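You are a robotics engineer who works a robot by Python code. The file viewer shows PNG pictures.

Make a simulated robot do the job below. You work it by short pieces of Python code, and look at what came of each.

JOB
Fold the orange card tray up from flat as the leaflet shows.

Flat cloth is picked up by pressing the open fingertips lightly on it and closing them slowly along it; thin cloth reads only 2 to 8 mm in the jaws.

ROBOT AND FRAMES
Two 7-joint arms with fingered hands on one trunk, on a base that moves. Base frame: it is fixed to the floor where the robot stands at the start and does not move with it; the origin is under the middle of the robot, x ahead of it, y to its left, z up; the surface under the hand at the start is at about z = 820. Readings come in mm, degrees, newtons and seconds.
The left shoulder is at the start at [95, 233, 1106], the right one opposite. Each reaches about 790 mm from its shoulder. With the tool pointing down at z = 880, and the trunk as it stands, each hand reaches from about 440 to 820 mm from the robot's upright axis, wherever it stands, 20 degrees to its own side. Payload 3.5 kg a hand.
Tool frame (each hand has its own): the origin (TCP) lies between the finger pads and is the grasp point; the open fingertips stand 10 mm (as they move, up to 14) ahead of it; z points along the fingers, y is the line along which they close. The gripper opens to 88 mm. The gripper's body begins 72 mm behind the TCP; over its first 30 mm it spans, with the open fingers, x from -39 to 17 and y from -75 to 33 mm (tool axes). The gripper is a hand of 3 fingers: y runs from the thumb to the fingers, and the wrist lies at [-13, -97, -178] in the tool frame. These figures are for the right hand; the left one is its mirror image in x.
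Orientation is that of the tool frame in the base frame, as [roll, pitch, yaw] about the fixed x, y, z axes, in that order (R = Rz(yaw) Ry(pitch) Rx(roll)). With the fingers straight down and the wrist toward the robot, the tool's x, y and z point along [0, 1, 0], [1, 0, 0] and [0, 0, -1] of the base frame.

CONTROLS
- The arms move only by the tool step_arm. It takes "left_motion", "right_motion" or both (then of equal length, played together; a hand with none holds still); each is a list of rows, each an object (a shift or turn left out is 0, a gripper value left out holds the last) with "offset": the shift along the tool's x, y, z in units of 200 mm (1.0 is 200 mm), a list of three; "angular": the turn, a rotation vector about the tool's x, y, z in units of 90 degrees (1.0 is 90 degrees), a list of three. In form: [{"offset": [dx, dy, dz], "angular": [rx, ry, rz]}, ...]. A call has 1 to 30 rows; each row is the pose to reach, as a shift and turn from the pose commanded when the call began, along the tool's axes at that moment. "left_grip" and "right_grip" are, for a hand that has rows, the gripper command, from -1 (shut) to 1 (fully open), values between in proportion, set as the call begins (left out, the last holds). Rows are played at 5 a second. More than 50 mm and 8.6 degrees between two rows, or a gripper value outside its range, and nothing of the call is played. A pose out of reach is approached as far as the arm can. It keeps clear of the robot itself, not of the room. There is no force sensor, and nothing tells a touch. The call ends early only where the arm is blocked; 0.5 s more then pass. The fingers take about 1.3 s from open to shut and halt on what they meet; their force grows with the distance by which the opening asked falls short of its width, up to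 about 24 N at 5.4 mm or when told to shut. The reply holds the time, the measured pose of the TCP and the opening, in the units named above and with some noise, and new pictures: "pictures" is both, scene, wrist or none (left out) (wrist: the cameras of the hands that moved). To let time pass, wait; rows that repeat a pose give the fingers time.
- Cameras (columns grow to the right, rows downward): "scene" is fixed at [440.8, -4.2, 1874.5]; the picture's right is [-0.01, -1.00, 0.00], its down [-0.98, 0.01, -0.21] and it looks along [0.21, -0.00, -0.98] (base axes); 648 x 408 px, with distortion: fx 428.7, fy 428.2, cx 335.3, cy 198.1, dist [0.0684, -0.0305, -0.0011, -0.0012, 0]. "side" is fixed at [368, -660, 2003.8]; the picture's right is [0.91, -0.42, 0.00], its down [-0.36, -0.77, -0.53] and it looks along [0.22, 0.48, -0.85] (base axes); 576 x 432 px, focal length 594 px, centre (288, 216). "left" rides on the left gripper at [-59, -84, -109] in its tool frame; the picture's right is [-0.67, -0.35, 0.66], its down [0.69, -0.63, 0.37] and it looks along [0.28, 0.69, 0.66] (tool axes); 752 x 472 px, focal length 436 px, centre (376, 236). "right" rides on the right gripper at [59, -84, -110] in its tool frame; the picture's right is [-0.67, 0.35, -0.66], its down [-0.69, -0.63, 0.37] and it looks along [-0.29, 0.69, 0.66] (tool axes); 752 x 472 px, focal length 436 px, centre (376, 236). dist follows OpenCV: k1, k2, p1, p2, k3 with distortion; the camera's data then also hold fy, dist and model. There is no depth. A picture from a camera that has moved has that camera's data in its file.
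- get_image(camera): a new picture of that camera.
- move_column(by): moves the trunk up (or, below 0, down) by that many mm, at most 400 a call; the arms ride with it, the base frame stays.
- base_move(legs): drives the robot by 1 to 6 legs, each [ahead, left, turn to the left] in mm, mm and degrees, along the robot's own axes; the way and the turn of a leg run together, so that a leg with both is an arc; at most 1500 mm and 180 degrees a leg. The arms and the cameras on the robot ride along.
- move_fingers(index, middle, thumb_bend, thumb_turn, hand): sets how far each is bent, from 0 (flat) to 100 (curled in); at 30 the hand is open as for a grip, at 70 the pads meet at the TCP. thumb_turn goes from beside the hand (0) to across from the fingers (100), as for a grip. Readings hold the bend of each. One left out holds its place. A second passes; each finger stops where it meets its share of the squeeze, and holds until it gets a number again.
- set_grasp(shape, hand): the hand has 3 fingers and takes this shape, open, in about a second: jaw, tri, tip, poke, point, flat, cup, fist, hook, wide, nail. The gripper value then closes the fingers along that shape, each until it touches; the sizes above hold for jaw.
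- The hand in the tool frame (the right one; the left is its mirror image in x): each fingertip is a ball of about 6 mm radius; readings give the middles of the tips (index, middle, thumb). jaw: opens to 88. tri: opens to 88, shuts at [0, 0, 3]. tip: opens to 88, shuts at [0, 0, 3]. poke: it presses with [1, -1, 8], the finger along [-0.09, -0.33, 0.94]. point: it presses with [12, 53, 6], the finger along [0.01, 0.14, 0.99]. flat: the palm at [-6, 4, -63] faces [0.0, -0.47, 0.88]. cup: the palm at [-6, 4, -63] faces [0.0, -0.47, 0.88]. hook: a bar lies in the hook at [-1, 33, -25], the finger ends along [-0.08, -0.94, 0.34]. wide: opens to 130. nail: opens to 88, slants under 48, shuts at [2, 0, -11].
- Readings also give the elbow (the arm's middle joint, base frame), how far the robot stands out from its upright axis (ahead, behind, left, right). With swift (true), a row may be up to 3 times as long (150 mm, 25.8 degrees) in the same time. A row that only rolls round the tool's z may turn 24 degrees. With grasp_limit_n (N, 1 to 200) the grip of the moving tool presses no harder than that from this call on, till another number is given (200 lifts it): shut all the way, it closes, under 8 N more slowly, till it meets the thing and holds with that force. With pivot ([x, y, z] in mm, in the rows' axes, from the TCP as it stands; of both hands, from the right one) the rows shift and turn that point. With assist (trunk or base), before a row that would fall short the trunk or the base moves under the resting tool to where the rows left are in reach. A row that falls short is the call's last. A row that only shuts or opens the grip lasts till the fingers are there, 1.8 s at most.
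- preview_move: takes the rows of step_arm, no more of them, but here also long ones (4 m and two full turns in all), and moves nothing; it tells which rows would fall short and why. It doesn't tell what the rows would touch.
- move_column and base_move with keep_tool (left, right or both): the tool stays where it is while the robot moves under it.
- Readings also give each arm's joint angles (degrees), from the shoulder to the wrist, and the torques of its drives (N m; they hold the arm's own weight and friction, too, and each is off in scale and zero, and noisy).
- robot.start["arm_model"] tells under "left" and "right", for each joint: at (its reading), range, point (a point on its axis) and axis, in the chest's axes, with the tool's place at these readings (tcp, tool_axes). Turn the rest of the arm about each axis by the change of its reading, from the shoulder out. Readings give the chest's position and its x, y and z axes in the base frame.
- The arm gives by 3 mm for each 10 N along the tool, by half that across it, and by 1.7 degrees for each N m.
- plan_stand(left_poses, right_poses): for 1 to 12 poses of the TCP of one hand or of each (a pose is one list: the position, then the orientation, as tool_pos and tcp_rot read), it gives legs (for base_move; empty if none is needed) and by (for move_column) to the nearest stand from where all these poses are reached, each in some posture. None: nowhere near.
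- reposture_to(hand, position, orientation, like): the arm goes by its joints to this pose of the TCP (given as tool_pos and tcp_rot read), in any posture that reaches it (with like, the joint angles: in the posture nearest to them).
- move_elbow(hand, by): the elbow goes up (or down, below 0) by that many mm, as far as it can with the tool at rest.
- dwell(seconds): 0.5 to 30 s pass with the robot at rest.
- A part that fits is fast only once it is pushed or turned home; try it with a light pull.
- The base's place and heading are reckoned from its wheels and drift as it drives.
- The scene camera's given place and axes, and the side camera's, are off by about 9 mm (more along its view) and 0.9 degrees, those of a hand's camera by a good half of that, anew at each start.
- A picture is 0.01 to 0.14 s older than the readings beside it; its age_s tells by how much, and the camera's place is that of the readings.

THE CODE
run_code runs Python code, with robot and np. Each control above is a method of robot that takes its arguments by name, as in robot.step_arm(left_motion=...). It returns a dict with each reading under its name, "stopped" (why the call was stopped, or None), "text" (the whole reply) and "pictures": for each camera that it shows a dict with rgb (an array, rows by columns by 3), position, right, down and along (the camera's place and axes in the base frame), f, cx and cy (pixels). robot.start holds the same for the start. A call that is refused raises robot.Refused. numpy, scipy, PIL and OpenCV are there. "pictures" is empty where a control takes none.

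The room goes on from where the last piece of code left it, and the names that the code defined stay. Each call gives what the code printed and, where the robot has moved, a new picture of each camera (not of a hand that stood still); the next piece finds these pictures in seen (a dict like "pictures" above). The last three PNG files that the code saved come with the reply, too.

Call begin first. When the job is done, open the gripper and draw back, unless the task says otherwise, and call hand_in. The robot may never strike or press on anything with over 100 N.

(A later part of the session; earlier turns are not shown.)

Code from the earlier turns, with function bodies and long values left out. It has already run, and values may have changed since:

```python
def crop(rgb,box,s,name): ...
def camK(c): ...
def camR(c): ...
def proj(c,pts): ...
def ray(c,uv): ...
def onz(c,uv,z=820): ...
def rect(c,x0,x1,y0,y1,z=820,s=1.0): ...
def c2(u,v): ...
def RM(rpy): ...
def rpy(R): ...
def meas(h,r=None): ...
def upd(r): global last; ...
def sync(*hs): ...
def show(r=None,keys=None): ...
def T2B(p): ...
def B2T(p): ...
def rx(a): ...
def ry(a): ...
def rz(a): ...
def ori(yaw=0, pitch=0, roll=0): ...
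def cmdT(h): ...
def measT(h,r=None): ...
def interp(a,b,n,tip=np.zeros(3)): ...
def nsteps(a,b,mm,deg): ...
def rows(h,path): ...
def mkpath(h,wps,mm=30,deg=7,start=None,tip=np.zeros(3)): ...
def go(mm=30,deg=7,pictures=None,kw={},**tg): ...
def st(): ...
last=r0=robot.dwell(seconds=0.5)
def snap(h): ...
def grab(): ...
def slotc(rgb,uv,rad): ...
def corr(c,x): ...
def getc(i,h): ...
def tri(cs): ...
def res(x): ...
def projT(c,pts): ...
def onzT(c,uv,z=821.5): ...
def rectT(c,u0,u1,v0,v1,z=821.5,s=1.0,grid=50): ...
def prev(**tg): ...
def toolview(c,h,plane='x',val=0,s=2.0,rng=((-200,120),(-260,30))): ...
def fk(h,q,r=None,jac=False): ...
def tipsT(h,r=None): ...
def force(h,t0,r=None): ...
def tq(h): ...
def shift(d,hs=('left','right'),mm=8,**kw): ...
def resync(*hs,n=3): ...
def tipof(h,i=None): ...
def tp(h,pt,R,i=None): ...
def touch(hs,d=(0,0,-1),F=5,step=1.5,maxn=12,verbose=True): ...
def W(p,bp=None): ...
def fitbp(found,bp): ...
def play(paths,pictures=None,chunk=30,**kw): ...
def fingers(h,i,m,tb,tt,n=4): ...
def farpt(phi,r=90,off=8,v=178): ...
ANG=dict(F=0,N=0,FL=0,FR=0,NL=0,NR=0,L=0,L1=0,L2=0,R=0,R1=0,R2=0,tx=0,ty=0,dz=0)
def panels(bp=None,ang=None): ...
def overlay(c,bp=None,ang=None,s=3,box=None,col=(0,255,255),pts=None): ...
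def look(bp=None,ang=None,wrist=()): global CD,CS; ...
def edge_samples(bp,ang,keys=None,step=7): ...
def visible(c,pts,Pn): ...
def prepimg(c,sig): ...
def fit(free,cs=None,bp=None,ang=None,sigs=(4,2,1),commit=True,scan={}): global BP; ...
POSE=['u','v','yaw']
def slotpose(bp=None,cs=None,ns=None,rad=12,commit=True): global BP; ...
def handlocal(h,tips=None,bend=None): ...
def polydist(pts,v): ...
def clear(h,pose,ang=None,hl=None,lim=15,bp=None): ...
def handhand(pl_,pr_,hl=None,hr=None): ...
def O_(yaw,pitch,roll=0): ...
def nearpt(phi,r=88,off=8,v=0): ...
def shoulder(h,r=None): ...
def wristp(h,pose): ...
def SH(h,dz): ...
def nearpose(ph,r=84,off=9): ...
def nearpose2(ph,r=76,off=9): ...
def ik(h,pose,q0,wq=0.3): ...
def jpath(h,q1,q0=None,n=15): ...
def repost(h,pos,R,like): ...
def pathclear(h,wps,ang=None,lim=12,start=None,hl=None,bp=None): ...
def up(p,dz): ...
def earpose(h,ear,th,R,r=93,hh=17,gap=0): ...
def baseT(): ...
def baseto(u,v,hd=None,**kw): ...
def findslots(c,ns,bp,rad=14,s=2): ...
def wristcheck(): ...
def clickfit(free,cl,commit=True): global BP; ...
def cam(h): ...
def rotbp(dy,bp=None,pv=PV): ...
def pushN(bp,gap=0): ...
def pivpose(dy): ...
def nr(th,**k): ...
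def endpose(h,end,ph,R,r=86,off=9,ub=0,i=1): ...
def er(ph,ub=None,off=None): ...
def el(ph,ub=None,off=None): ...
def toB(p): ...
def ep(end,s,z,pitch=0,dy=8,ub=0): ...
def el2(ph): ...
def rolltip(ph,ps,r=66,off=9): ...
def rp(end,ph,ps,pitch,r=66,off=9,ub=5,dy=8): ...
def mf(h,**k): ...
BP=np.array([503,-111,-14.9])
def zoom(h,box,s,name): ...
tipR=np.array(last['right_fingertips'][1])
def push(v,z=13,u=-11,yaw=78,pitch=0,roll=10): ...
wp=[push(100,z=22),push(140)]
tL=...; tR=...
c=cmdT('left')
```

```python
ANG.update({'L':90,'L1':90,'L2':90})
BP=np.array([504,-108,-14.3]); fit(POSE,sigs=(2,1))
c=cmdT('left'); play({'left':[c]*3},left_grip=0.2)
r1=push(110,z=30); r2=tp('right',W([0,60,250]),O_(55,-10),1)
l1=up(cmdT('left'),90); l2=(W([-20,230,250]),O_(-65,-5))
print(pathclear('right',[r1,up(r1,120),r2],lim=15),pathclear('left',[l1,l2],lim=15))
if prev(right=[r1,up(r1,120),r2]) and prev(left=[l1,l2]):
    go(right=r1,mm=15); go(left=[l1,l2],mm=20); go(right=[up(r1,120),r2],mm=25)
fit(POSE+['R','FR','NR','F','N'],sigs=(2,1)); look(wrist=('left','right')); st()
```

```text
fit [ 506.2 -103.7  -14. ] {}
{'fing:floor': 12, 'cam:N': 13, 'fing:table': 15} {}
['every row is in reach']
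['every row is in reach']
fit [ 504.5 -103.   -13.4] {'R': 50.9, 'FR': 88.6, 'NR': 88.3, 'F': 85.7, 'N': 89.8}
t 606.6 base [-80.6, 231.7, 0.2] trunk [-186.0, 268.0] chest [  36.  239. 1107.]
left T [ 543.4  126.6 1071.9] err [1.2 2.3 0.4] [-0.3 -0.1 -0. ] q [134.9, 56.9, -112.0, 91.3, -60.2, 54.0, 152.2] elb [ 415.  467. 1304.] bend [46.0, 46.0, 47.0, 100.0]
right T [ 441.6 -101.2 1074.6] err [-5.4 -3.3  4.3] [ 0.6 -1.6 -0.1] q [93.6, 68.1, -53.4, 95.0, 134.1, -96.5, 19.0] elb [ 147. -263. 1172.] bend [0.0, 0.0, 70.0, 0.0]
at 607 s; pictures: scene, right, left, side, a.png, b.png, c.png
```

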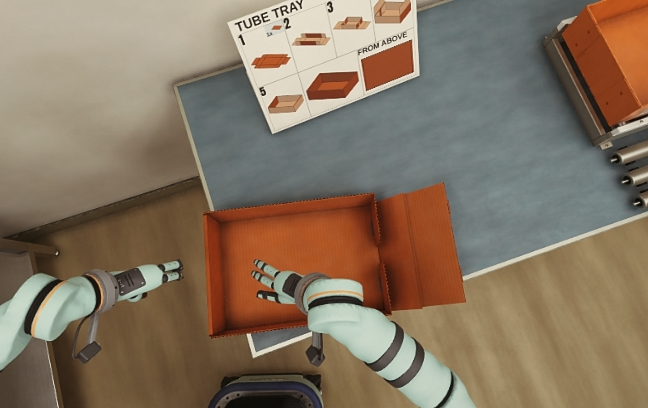

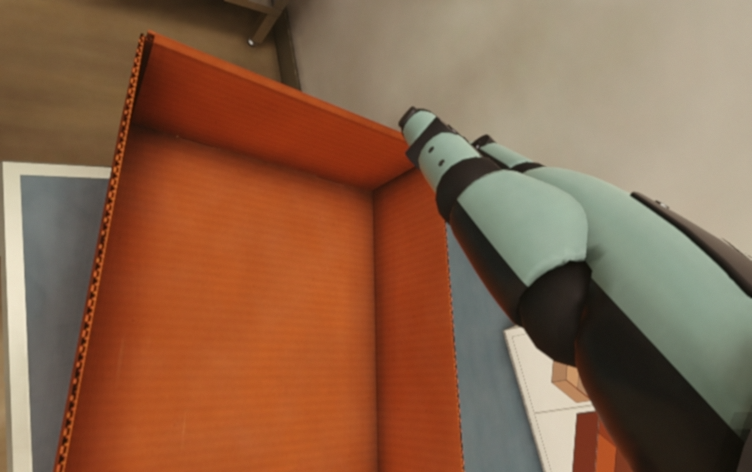

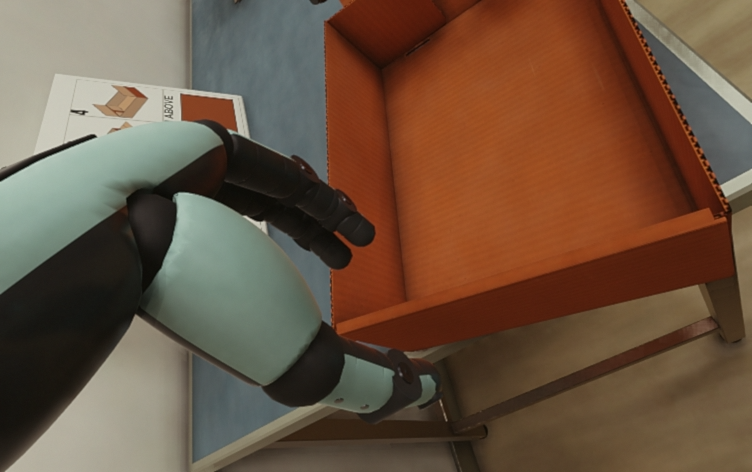

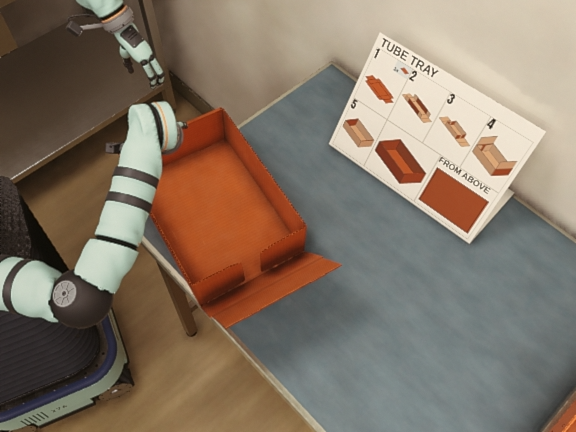

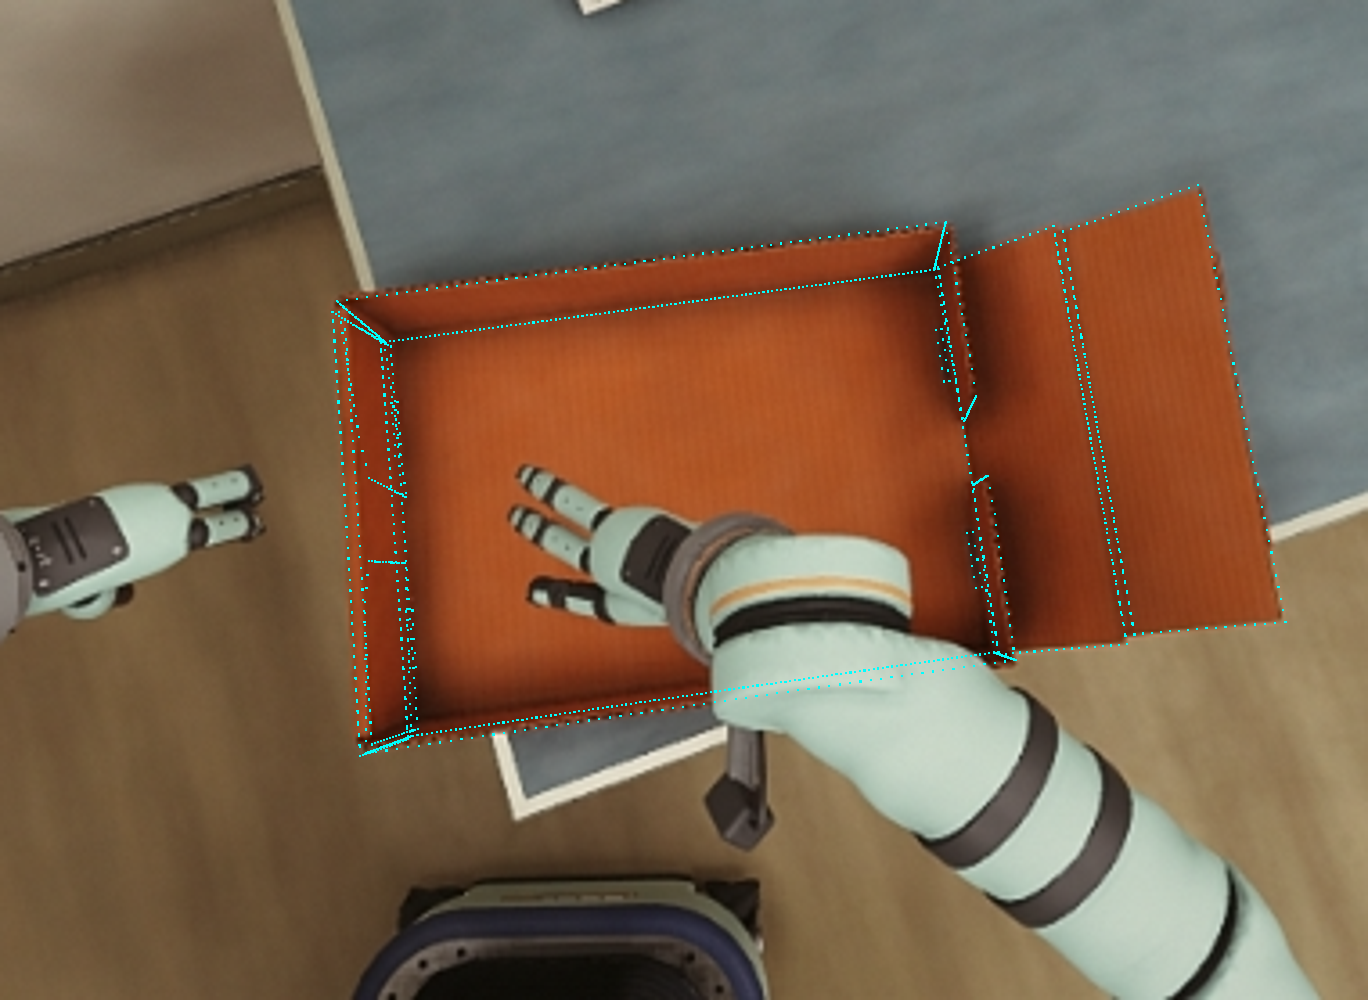

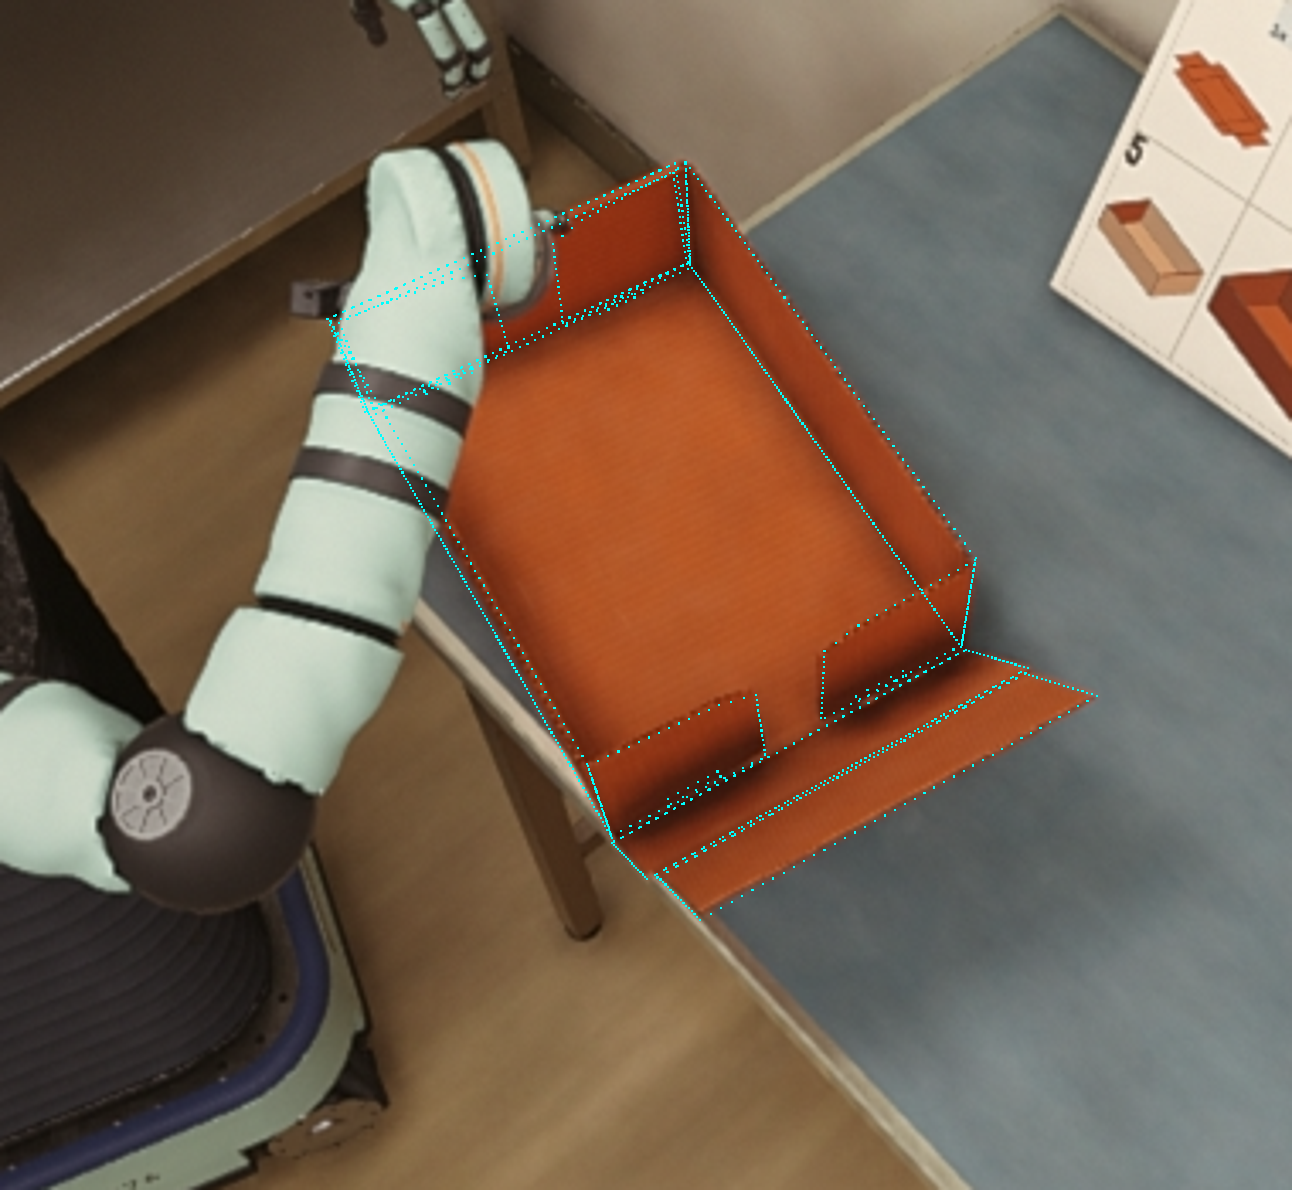

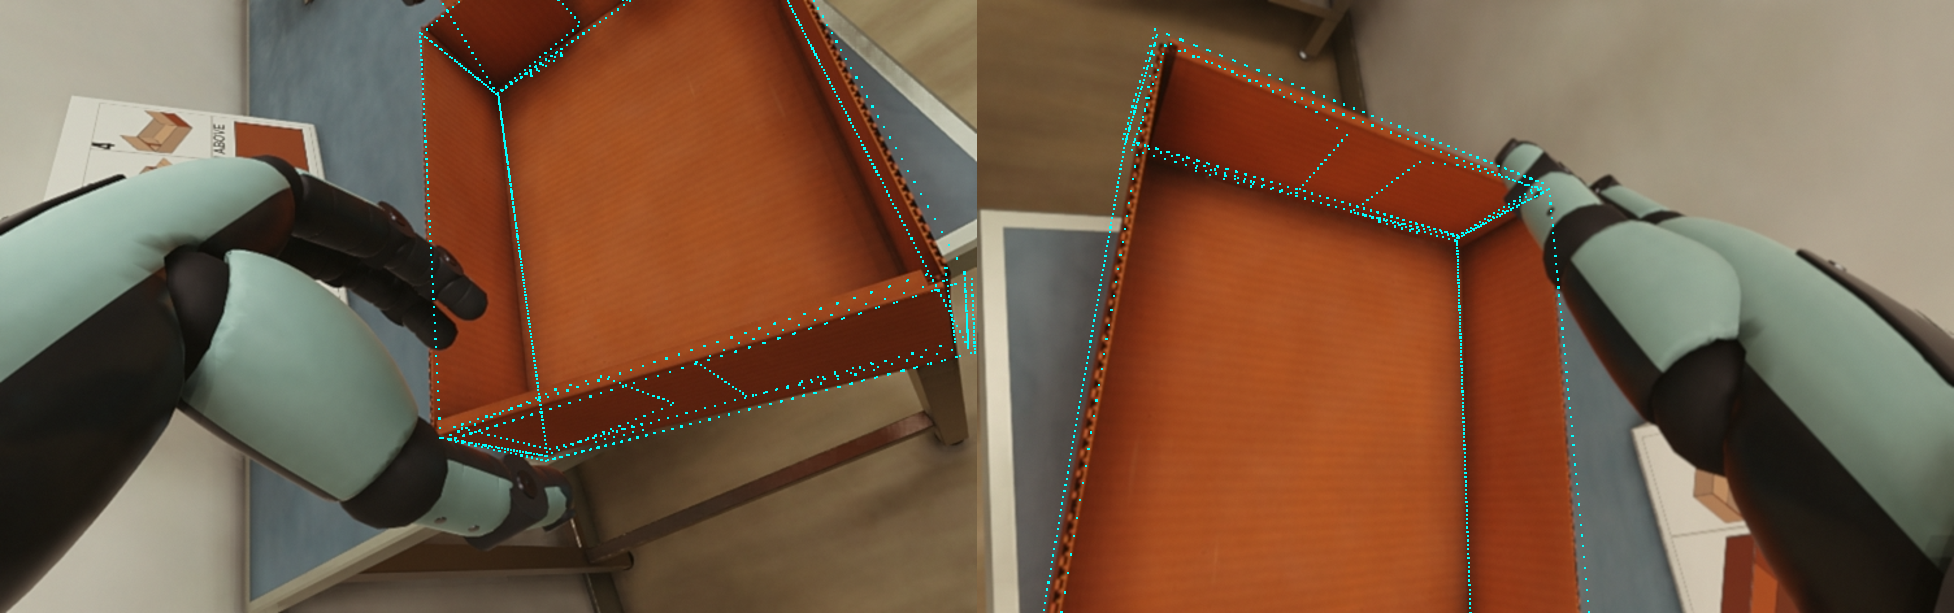

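```python
ANG.update({'F':87,'N':88.5})
resync('left','right',n=2)
baseto(-100,200)
baseto(-100,-177,hd=-8)
resync('left','right',n=2)
st()
b3,_=fit(POSE,cs=[cam('left'),cam('right')],sigs=(5,3,1.5),commit=False)
fit(POSE,sigs=(1.5,1))
rA=ep('R',-260,260,15,dy=20,ub=-20)
print(rA[0].round(),np.linalg.norm(wristp('right',rA)-shoulder('right')).round(),pathclear('right',[rA],lim=40))
if prev(right=rA): go(right=rA)
look(wrist=('left','right')); st()
```

```text
base None [-101.1  206.5  -20.6]
base None [-101.9 -179.5   -8.2]
t 614.1 base [-32.6, -203.9, 12.3] trunk [-186.0, 268.0] chest [ -71. -184. 1108.]
left T [ 448.1 -183.9 1070.5] err [ 0.4  0.6 -1. ] [ 0. -0.  0.] q [134.9, 56.9, -112.0, 91.4, -60.2, 54.0, 152.3] elb [ 246.  116. 1304.] bend [46.0, 46.0, 47.0, 100.0]
right T [ 399.3 -427.  1073.3] err [-0.  0.  0.] [-0.  0. -0.] q [93.6, 68.0, -53.4, 94.9, 134.2, -96.5, 18.9] elb [ 145. -647. 1169.] bend [0.0, 0.0, 70.0, 0.0]
fit [ 502.8 -106.3  -13.9] {}
fit [ 506.8 -103.   -14. ] {}
[ 378. -538. 1082.] 458.0 {}
['every row is in reach']
t 615.5 base [-32.6, -203.8, 12.3] trunk [-186.0, 268.0] chest [ -73. -185. 1107.]
left T [ 448.2 -184.1 1070.3] err [ 0.5  0.3 -1.2] [ 0. -0.  0.] q [134.8, 56.9, -112.0, 91.3, -60.2, 54.0, 152.2] elb [ 247.  123. 1302.] bend [46.0, 46.0, 47.0, 100.0]
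right T [ 376.8 -538.6 1083.4] err [-0.9 -0.9  1.9] [-0.  -0.2  0. ] q [64.8, 86.5, -31.4, 93.9, 150.0, -79.0, -17.7] elb [  38. -712. 1140.] bend [0.0, 0.0, 70.0, 0.0]
at 615 s; pictures: scene, right, left, side, a.png, b.png, c.png
```

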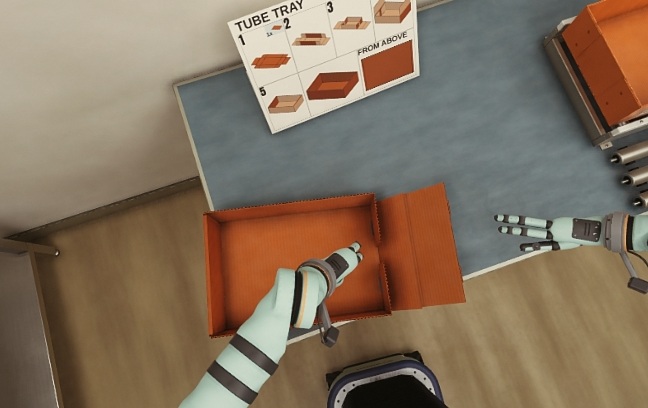

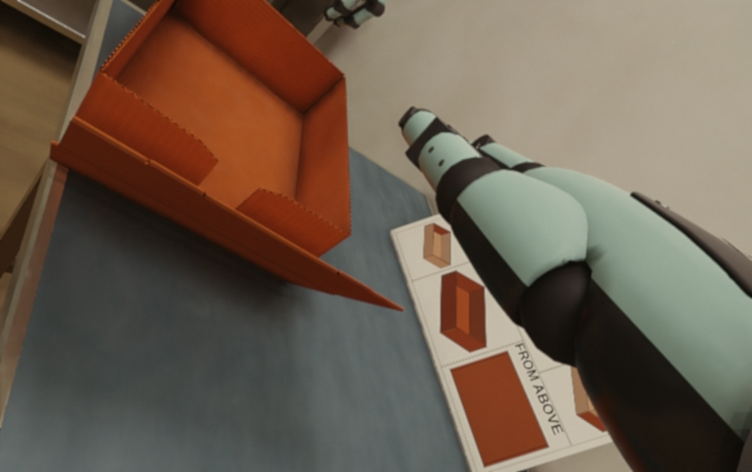

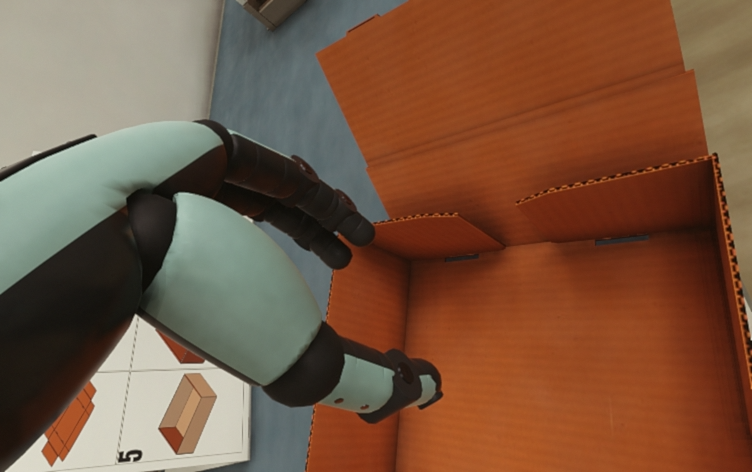

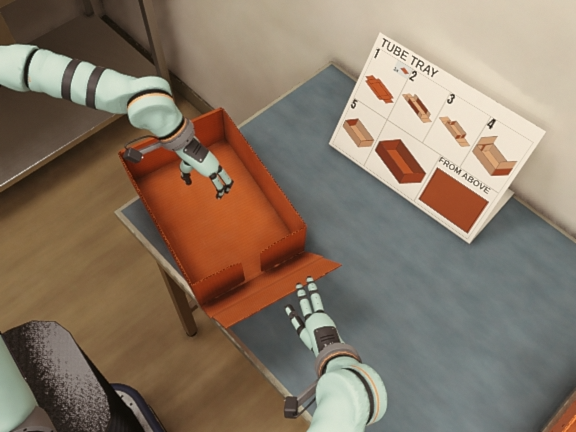

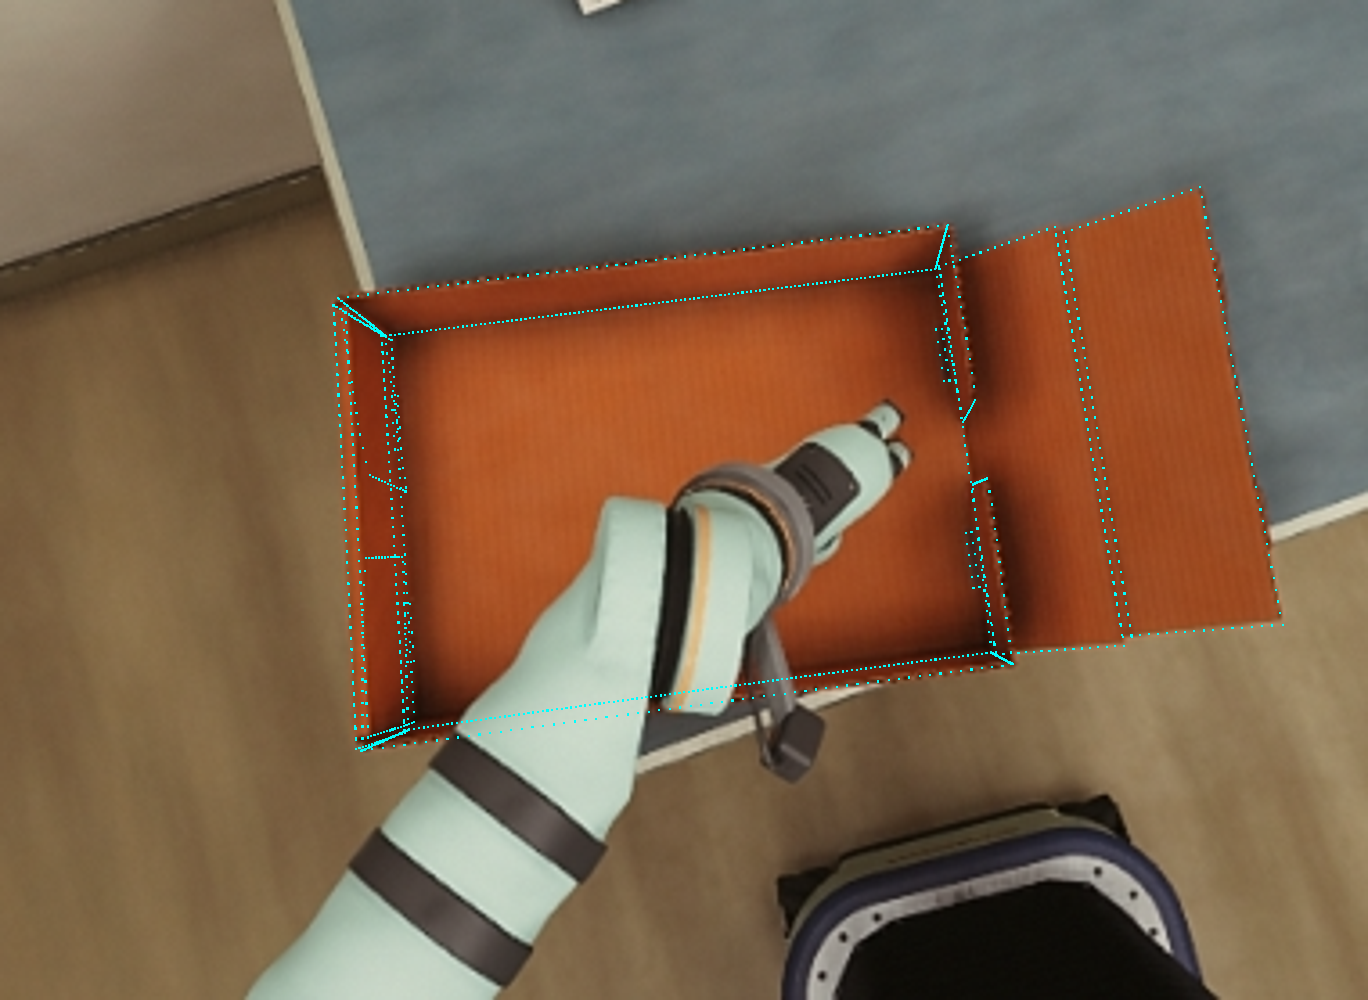

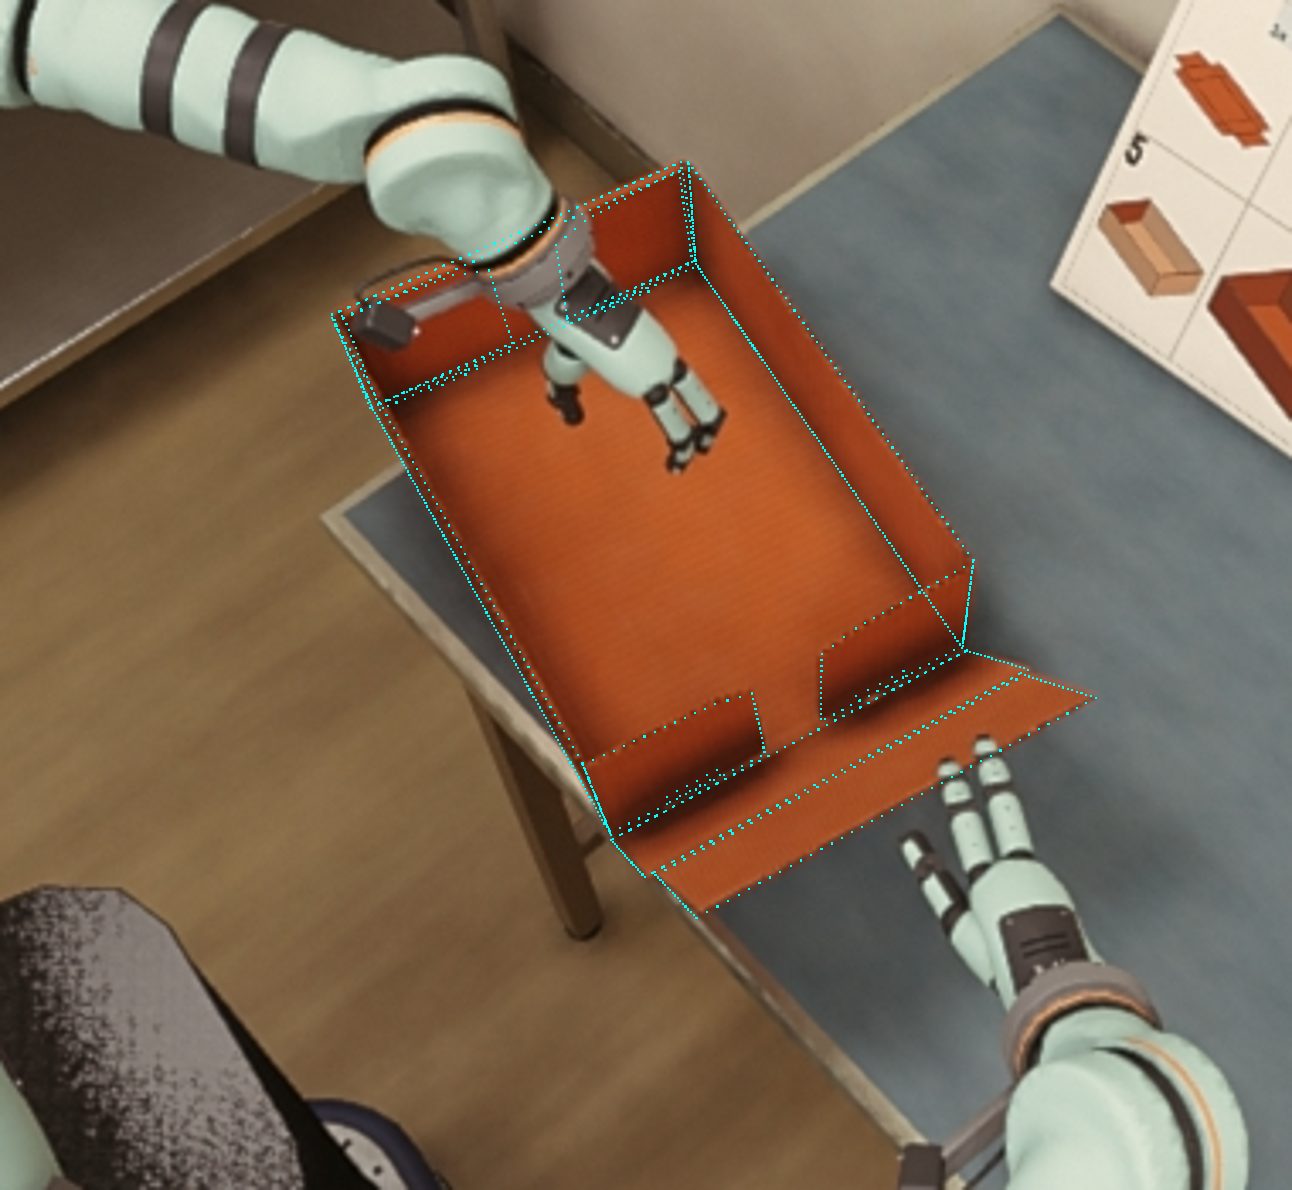

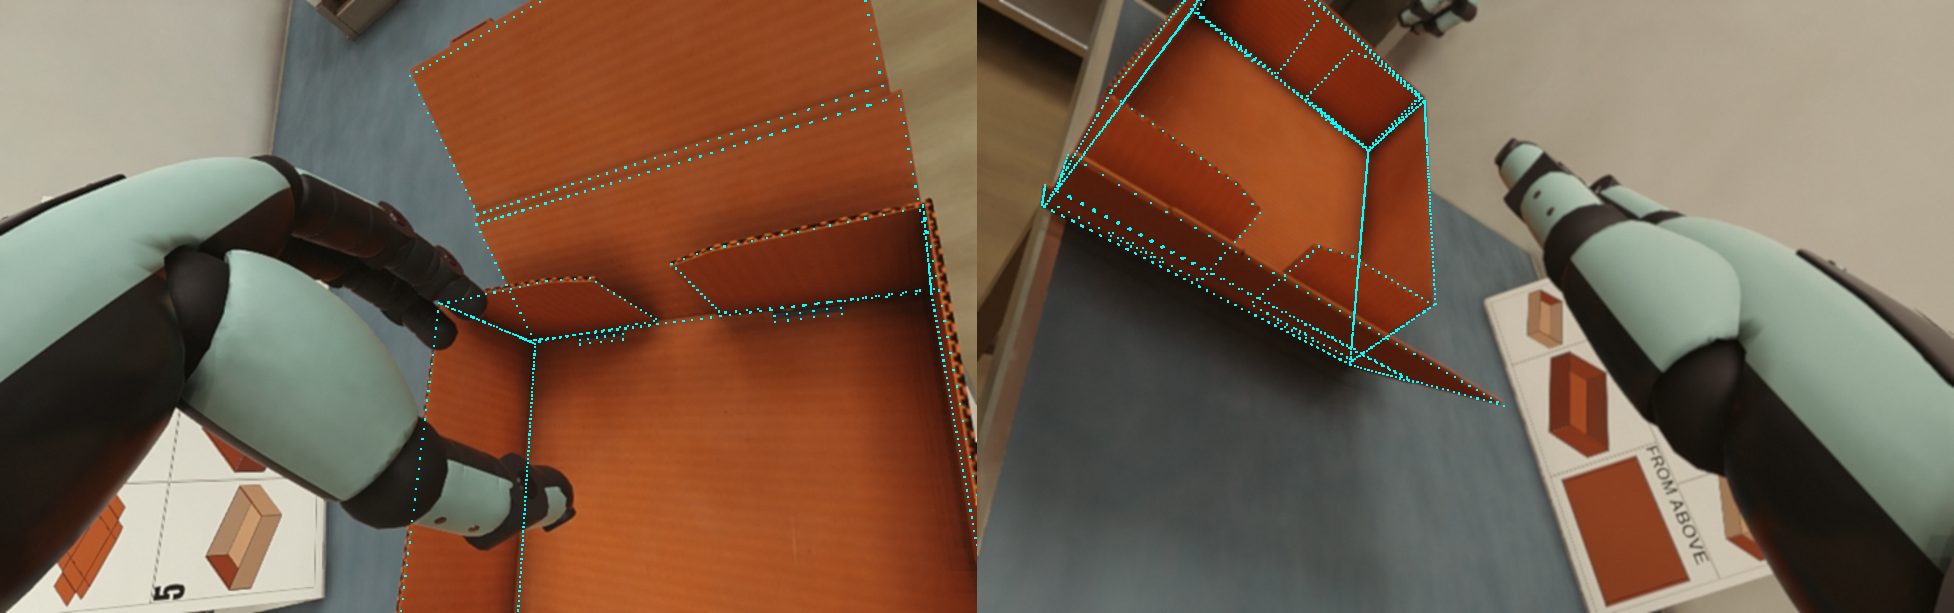

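```python
DRIFT=np.array([-1.5,-2,0]); BP=BP+np.array([-3,-2,0])
lA=(np.array([440,30,1130.]),O_(-45,-10))
print(np.linalg.norm(wristp('left',lA)-shoulder('left')))
if prev(left=lA):
    go(left=lA)
q,e=ik('left',lA,np.array([93,68,-53,95,134,-96,19.])); print(last['left_joint angles'],q.round(),e)
repost('left',lA[0],lA[1],q)
upd(robot.set_grasp(shape='flat',hand='left'))
upd(robot.set_grasp(shape='jaw',hand='right'))
go(right=cmdT('right'),kw={'grasp_limit_n':200})
upd(robot.dwell(seconds=1))
st()
```

```text
470.1223705821804
['every row is in reach']
[144.0, 83.3, -119.4, 91.7, -69.7, 80.7, 131.4] [  97.   81.  -53.   91.  145. -107.   21.] 0.0017090235609519694
None
t 626.0 base [-32.6, -203.9, 12.3] trunk [-186.0, 268.0] chest [ -72. -184. 1104.]
left T [ 440.    29.8 1130.3] err [0.1 0.  0. ] [0. 0. 0.] q [97.2, 82.0, -52.9, 91.7, 145.8, -106.8, 21.4] elb [ 213.  258. 1198.] bend [0.0, 0.0, 70.0, 0.0]
right T [ 377.1 -538.2 1083.7] err [-0.7 -0.6  2.2] [-0.1 -0.1  0. ] q [65.3, 86.6, -31.4, 93.7, 150.2, -79.5, -17.3] elb [  39. -713. 1139.] bend [31.0, 30.0, 33.0, 97.0]
at 626 s; pictures: scene, right, left, side
```

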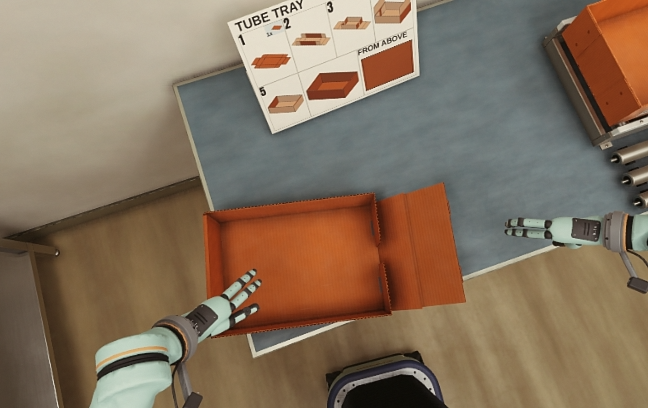

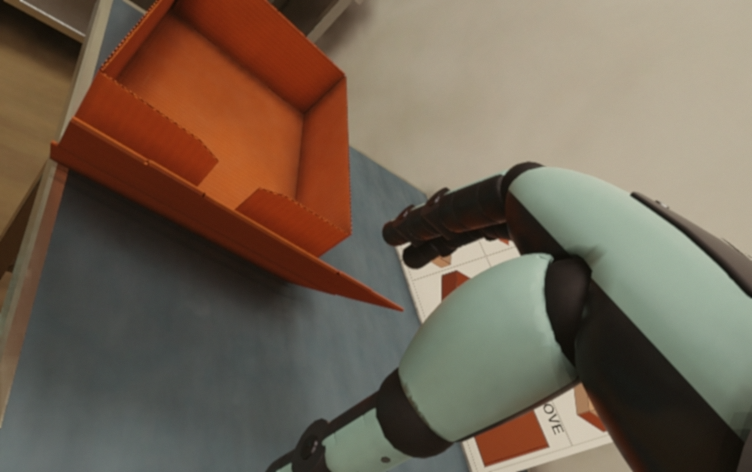

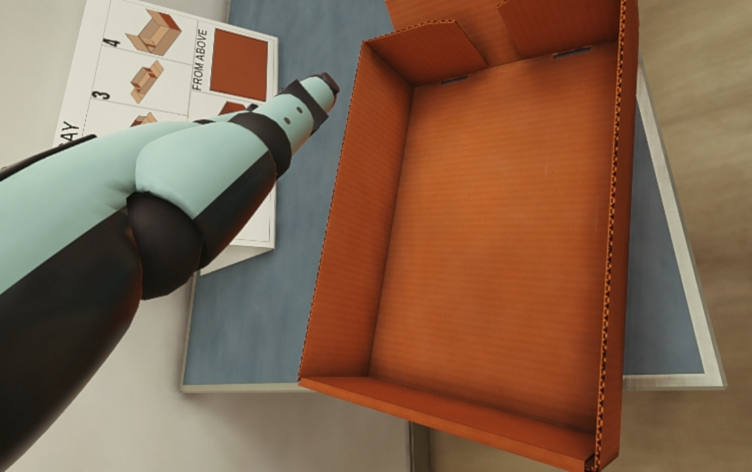

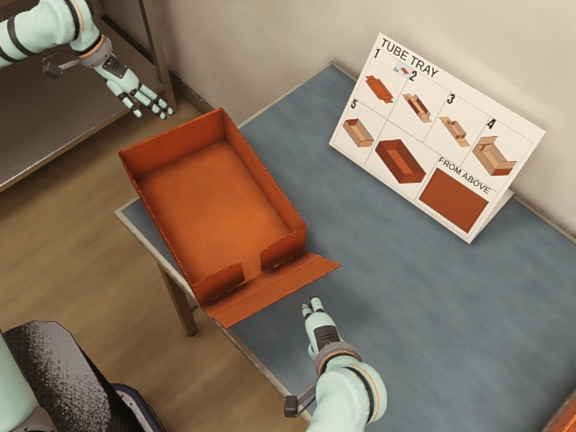

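```python
fit(POSE+['R'],sigs=(1.5,1))
hold=tp('left',W([10,-38,7]),O_(-52,-15),1)
wp=[up(hold,200),up(hold,30),up(hold,4)]
print(pathclear('left',wp,lim=25), np.linalg.norm(wristp('left',hold)-shoulder('left')))
assert prev(left=wp)
go(left=wp[:2]); go(left=wp[2],mm=10)
t0=touch(['left'],F=9,step=1.5,maxn=12)
shift([0,0,-2],['left'])
print(force('left',t0['left']).round(1))
fingers('right',15,15,58,97,n=2); upd(robot.dwell(seconds=1)); print(last['right_bend'],last['right_fingertips'])
fit(POSE+['R'],sigs=(1.5,1))
tipN=np.array([-8.9,71.2,-1.5])
def rp(end,ph,ps,pitch,r=66,off=9,ub=9,dy=8):
    s,z=rolltip(ph,ps,r,off); R=O_(90-dy,pitch)
    return (W([ub,-(193-s),z])-R@tipN,R)
SEQ=[(52,0,32),(58,4,31),(65,8,29),(72,13,26),(78,18,23),(83,23,20),(87,29,17),(88,38,13),(88.5,48,9),(89,60,5)]
pre=rp('R',51,0,32,off=38); pre0=(pre[0]+rz(BP[2])@np.array([0,-40,30]),pre[1])
print(pathclear('right',[pre0,pre],lim=20))
wp=[pre0,pre]+[rp('R',*x) for x in SEQ]
print(prev(right=wp+[ep('R',0,120,0,ub=-10),ep('R',10,55,0,ub=-10)]))
st()
```

```text
fit [ 503.2 -104.7  -14. ] {'R': 51.3}
{'fing:floor': 5, 'fing:table': 8} 464.01030259435913
['every row is in reach']
left 0 F 0.4 e 1.0 [835.2 829.  862.4] [0.0, 0.0, 70.0, 0.0]
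left 1 F 1.1 e 1.2 [834.2 827.7 861.3] [0.0, 0.0, 70.0, 0.0]
left 2 F 1.1 e 1.1 [832.7 826.3 859.7] [0.0, 0.0, 70.0, 0.0]
left 3 F 2.5 e 1.6 [832.  825.6 858.9] [0.0, 0.0, 70.0, 0.0]
left 4 F 3.6 e 3.5 [832.9 826.7 859.6] [0.0, 0.0, 70.0, 0.0]
left 5 F 4.7 e 4.6 [832.8 826.6 859.3] [0.0, 0.0, 70.0, 0.0]
[ 2.2 -3.4  6. ]
right [14.0, 15.0, 49.0, 98.0] [[6.6, 67.0, -7.2], [-8.0, 70.7, -3.6], [4.1, -20.4, 1.9]]
[14.0, 15.0, 49.0, 98.0] [[6.6, 67.0, -7.2], [-8.0, 70.7, -3.6], [4.1, -20.4, 1.9]]
fit [ 503.2 -105.4  -14. ] {'R': 51.3}
{}
['every row is in reach']
True
t 637.9 base [-32.6, -203.9, 12.3] trunk [-186.0, 268.0] chest [ -73. -184. 1105.]
left T [459.3 -65.5 830.8] err [0.6 0.2 4.3] [-1.  -0.9  0.1] q [68.5, 58.9, -58.1, 94.3, 103.8, -76.2, 10.1] elb [ 263.  208. 1045.] bend [0.0, 0.0, 70.0, 0.0]
right T [ 376.7 -538.6 1084.5] err [-1. -1.  3.] [-0.1 -0.2  0. ] q [65.3, 86.5, -31.4, 93.6, 150.2, -79.6, -17.3] elb [  38. -714. 1136.] bend [14.0, 15.0, 49.0, 98.0]
at 638 s; pictures: scene, right, left, side
```

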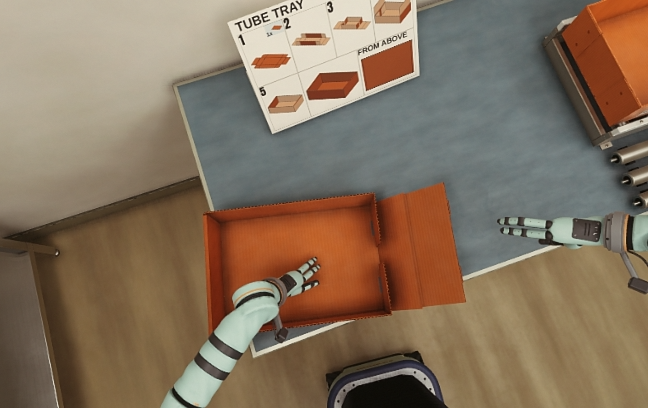

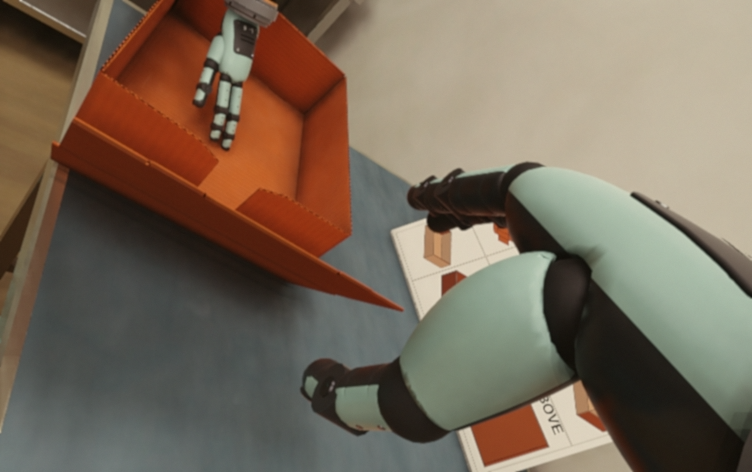

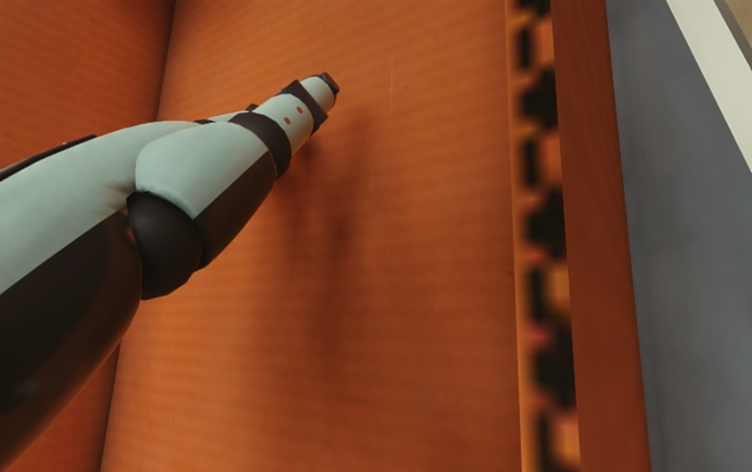

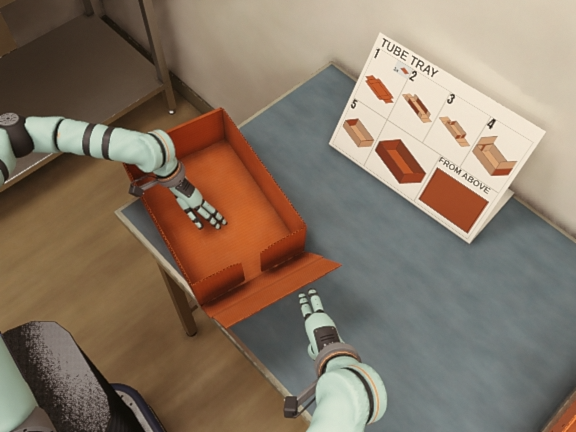

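```python
shift([0,0,-2],['left']); shift([0,0,-2.5],['left']); print(force('left',t0['left']).round(1))
fit(POSE,sigs=(1.5,1))
pre=rp('R',51,0,32,off=38); pre0=(pre[0]+rz(BP[2])@np.array([0,-40,30]),pre[1])
go(right=[pre0,pre],mm=20); tR=tq('right')
go(right=[rp('R',*x) for x in SEQ],mm=8)
print(force('right',tR).round(1),force('left',t0['left']).round(1))
BP=BP+np.array([1,3,0])
fit(POSE+['R','R1','R2'],ang={'R':88,'R1':30,'R2':30},sigs=(2,1)); look(wrist=('left','right')); st(); print(toB(tipsT('right')).round(1).tolist())
```

```text
[ 3.8 -6.3  9. ]
fit [ 503.2 -105.4  -14. ] {}
[-2.  -0.4  2.3] [  6.4 -10.    8. ]
fit [ 503.9 -104.6  -14.1] {'R': 88.7, 'R1': 26.8, 'R2': 29.6}
t 649.8 base [-32.6, -203.9, 12.3] trunk [-186.0, 268.0] chest [ -76. -184. 1107.]
left T [460.  -66.2 828.4] err [ 1.2 -0.4  6.4] [-1.9 -1.5  0.2] q [67.5, 58.6, -57.7, 94.0, 103.0, -74.8, 9.2] elb [ 261.  210. 1044.] bend [0.0, 0.0, 70.0, 0.0]
right T [ 442.6 -305.7  971. ] err [-0.9 -0.4  1.4] [ 0.4 -0.5 -0.1] q [79.2, 47.4, -48.2, 89.3, 117.3, -77.6, -1.0] elb [ 198. -594. 1071.] bend [16.0, 15.0, 57.0, 98.0]
[[-8.8, -146.8, 161.1], [11.0, -141.7, 157.6], [-17.3, -229.4, 145.6]]
at 650 s; pictures: scene, right, side, a.png, b.png, c.png
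```

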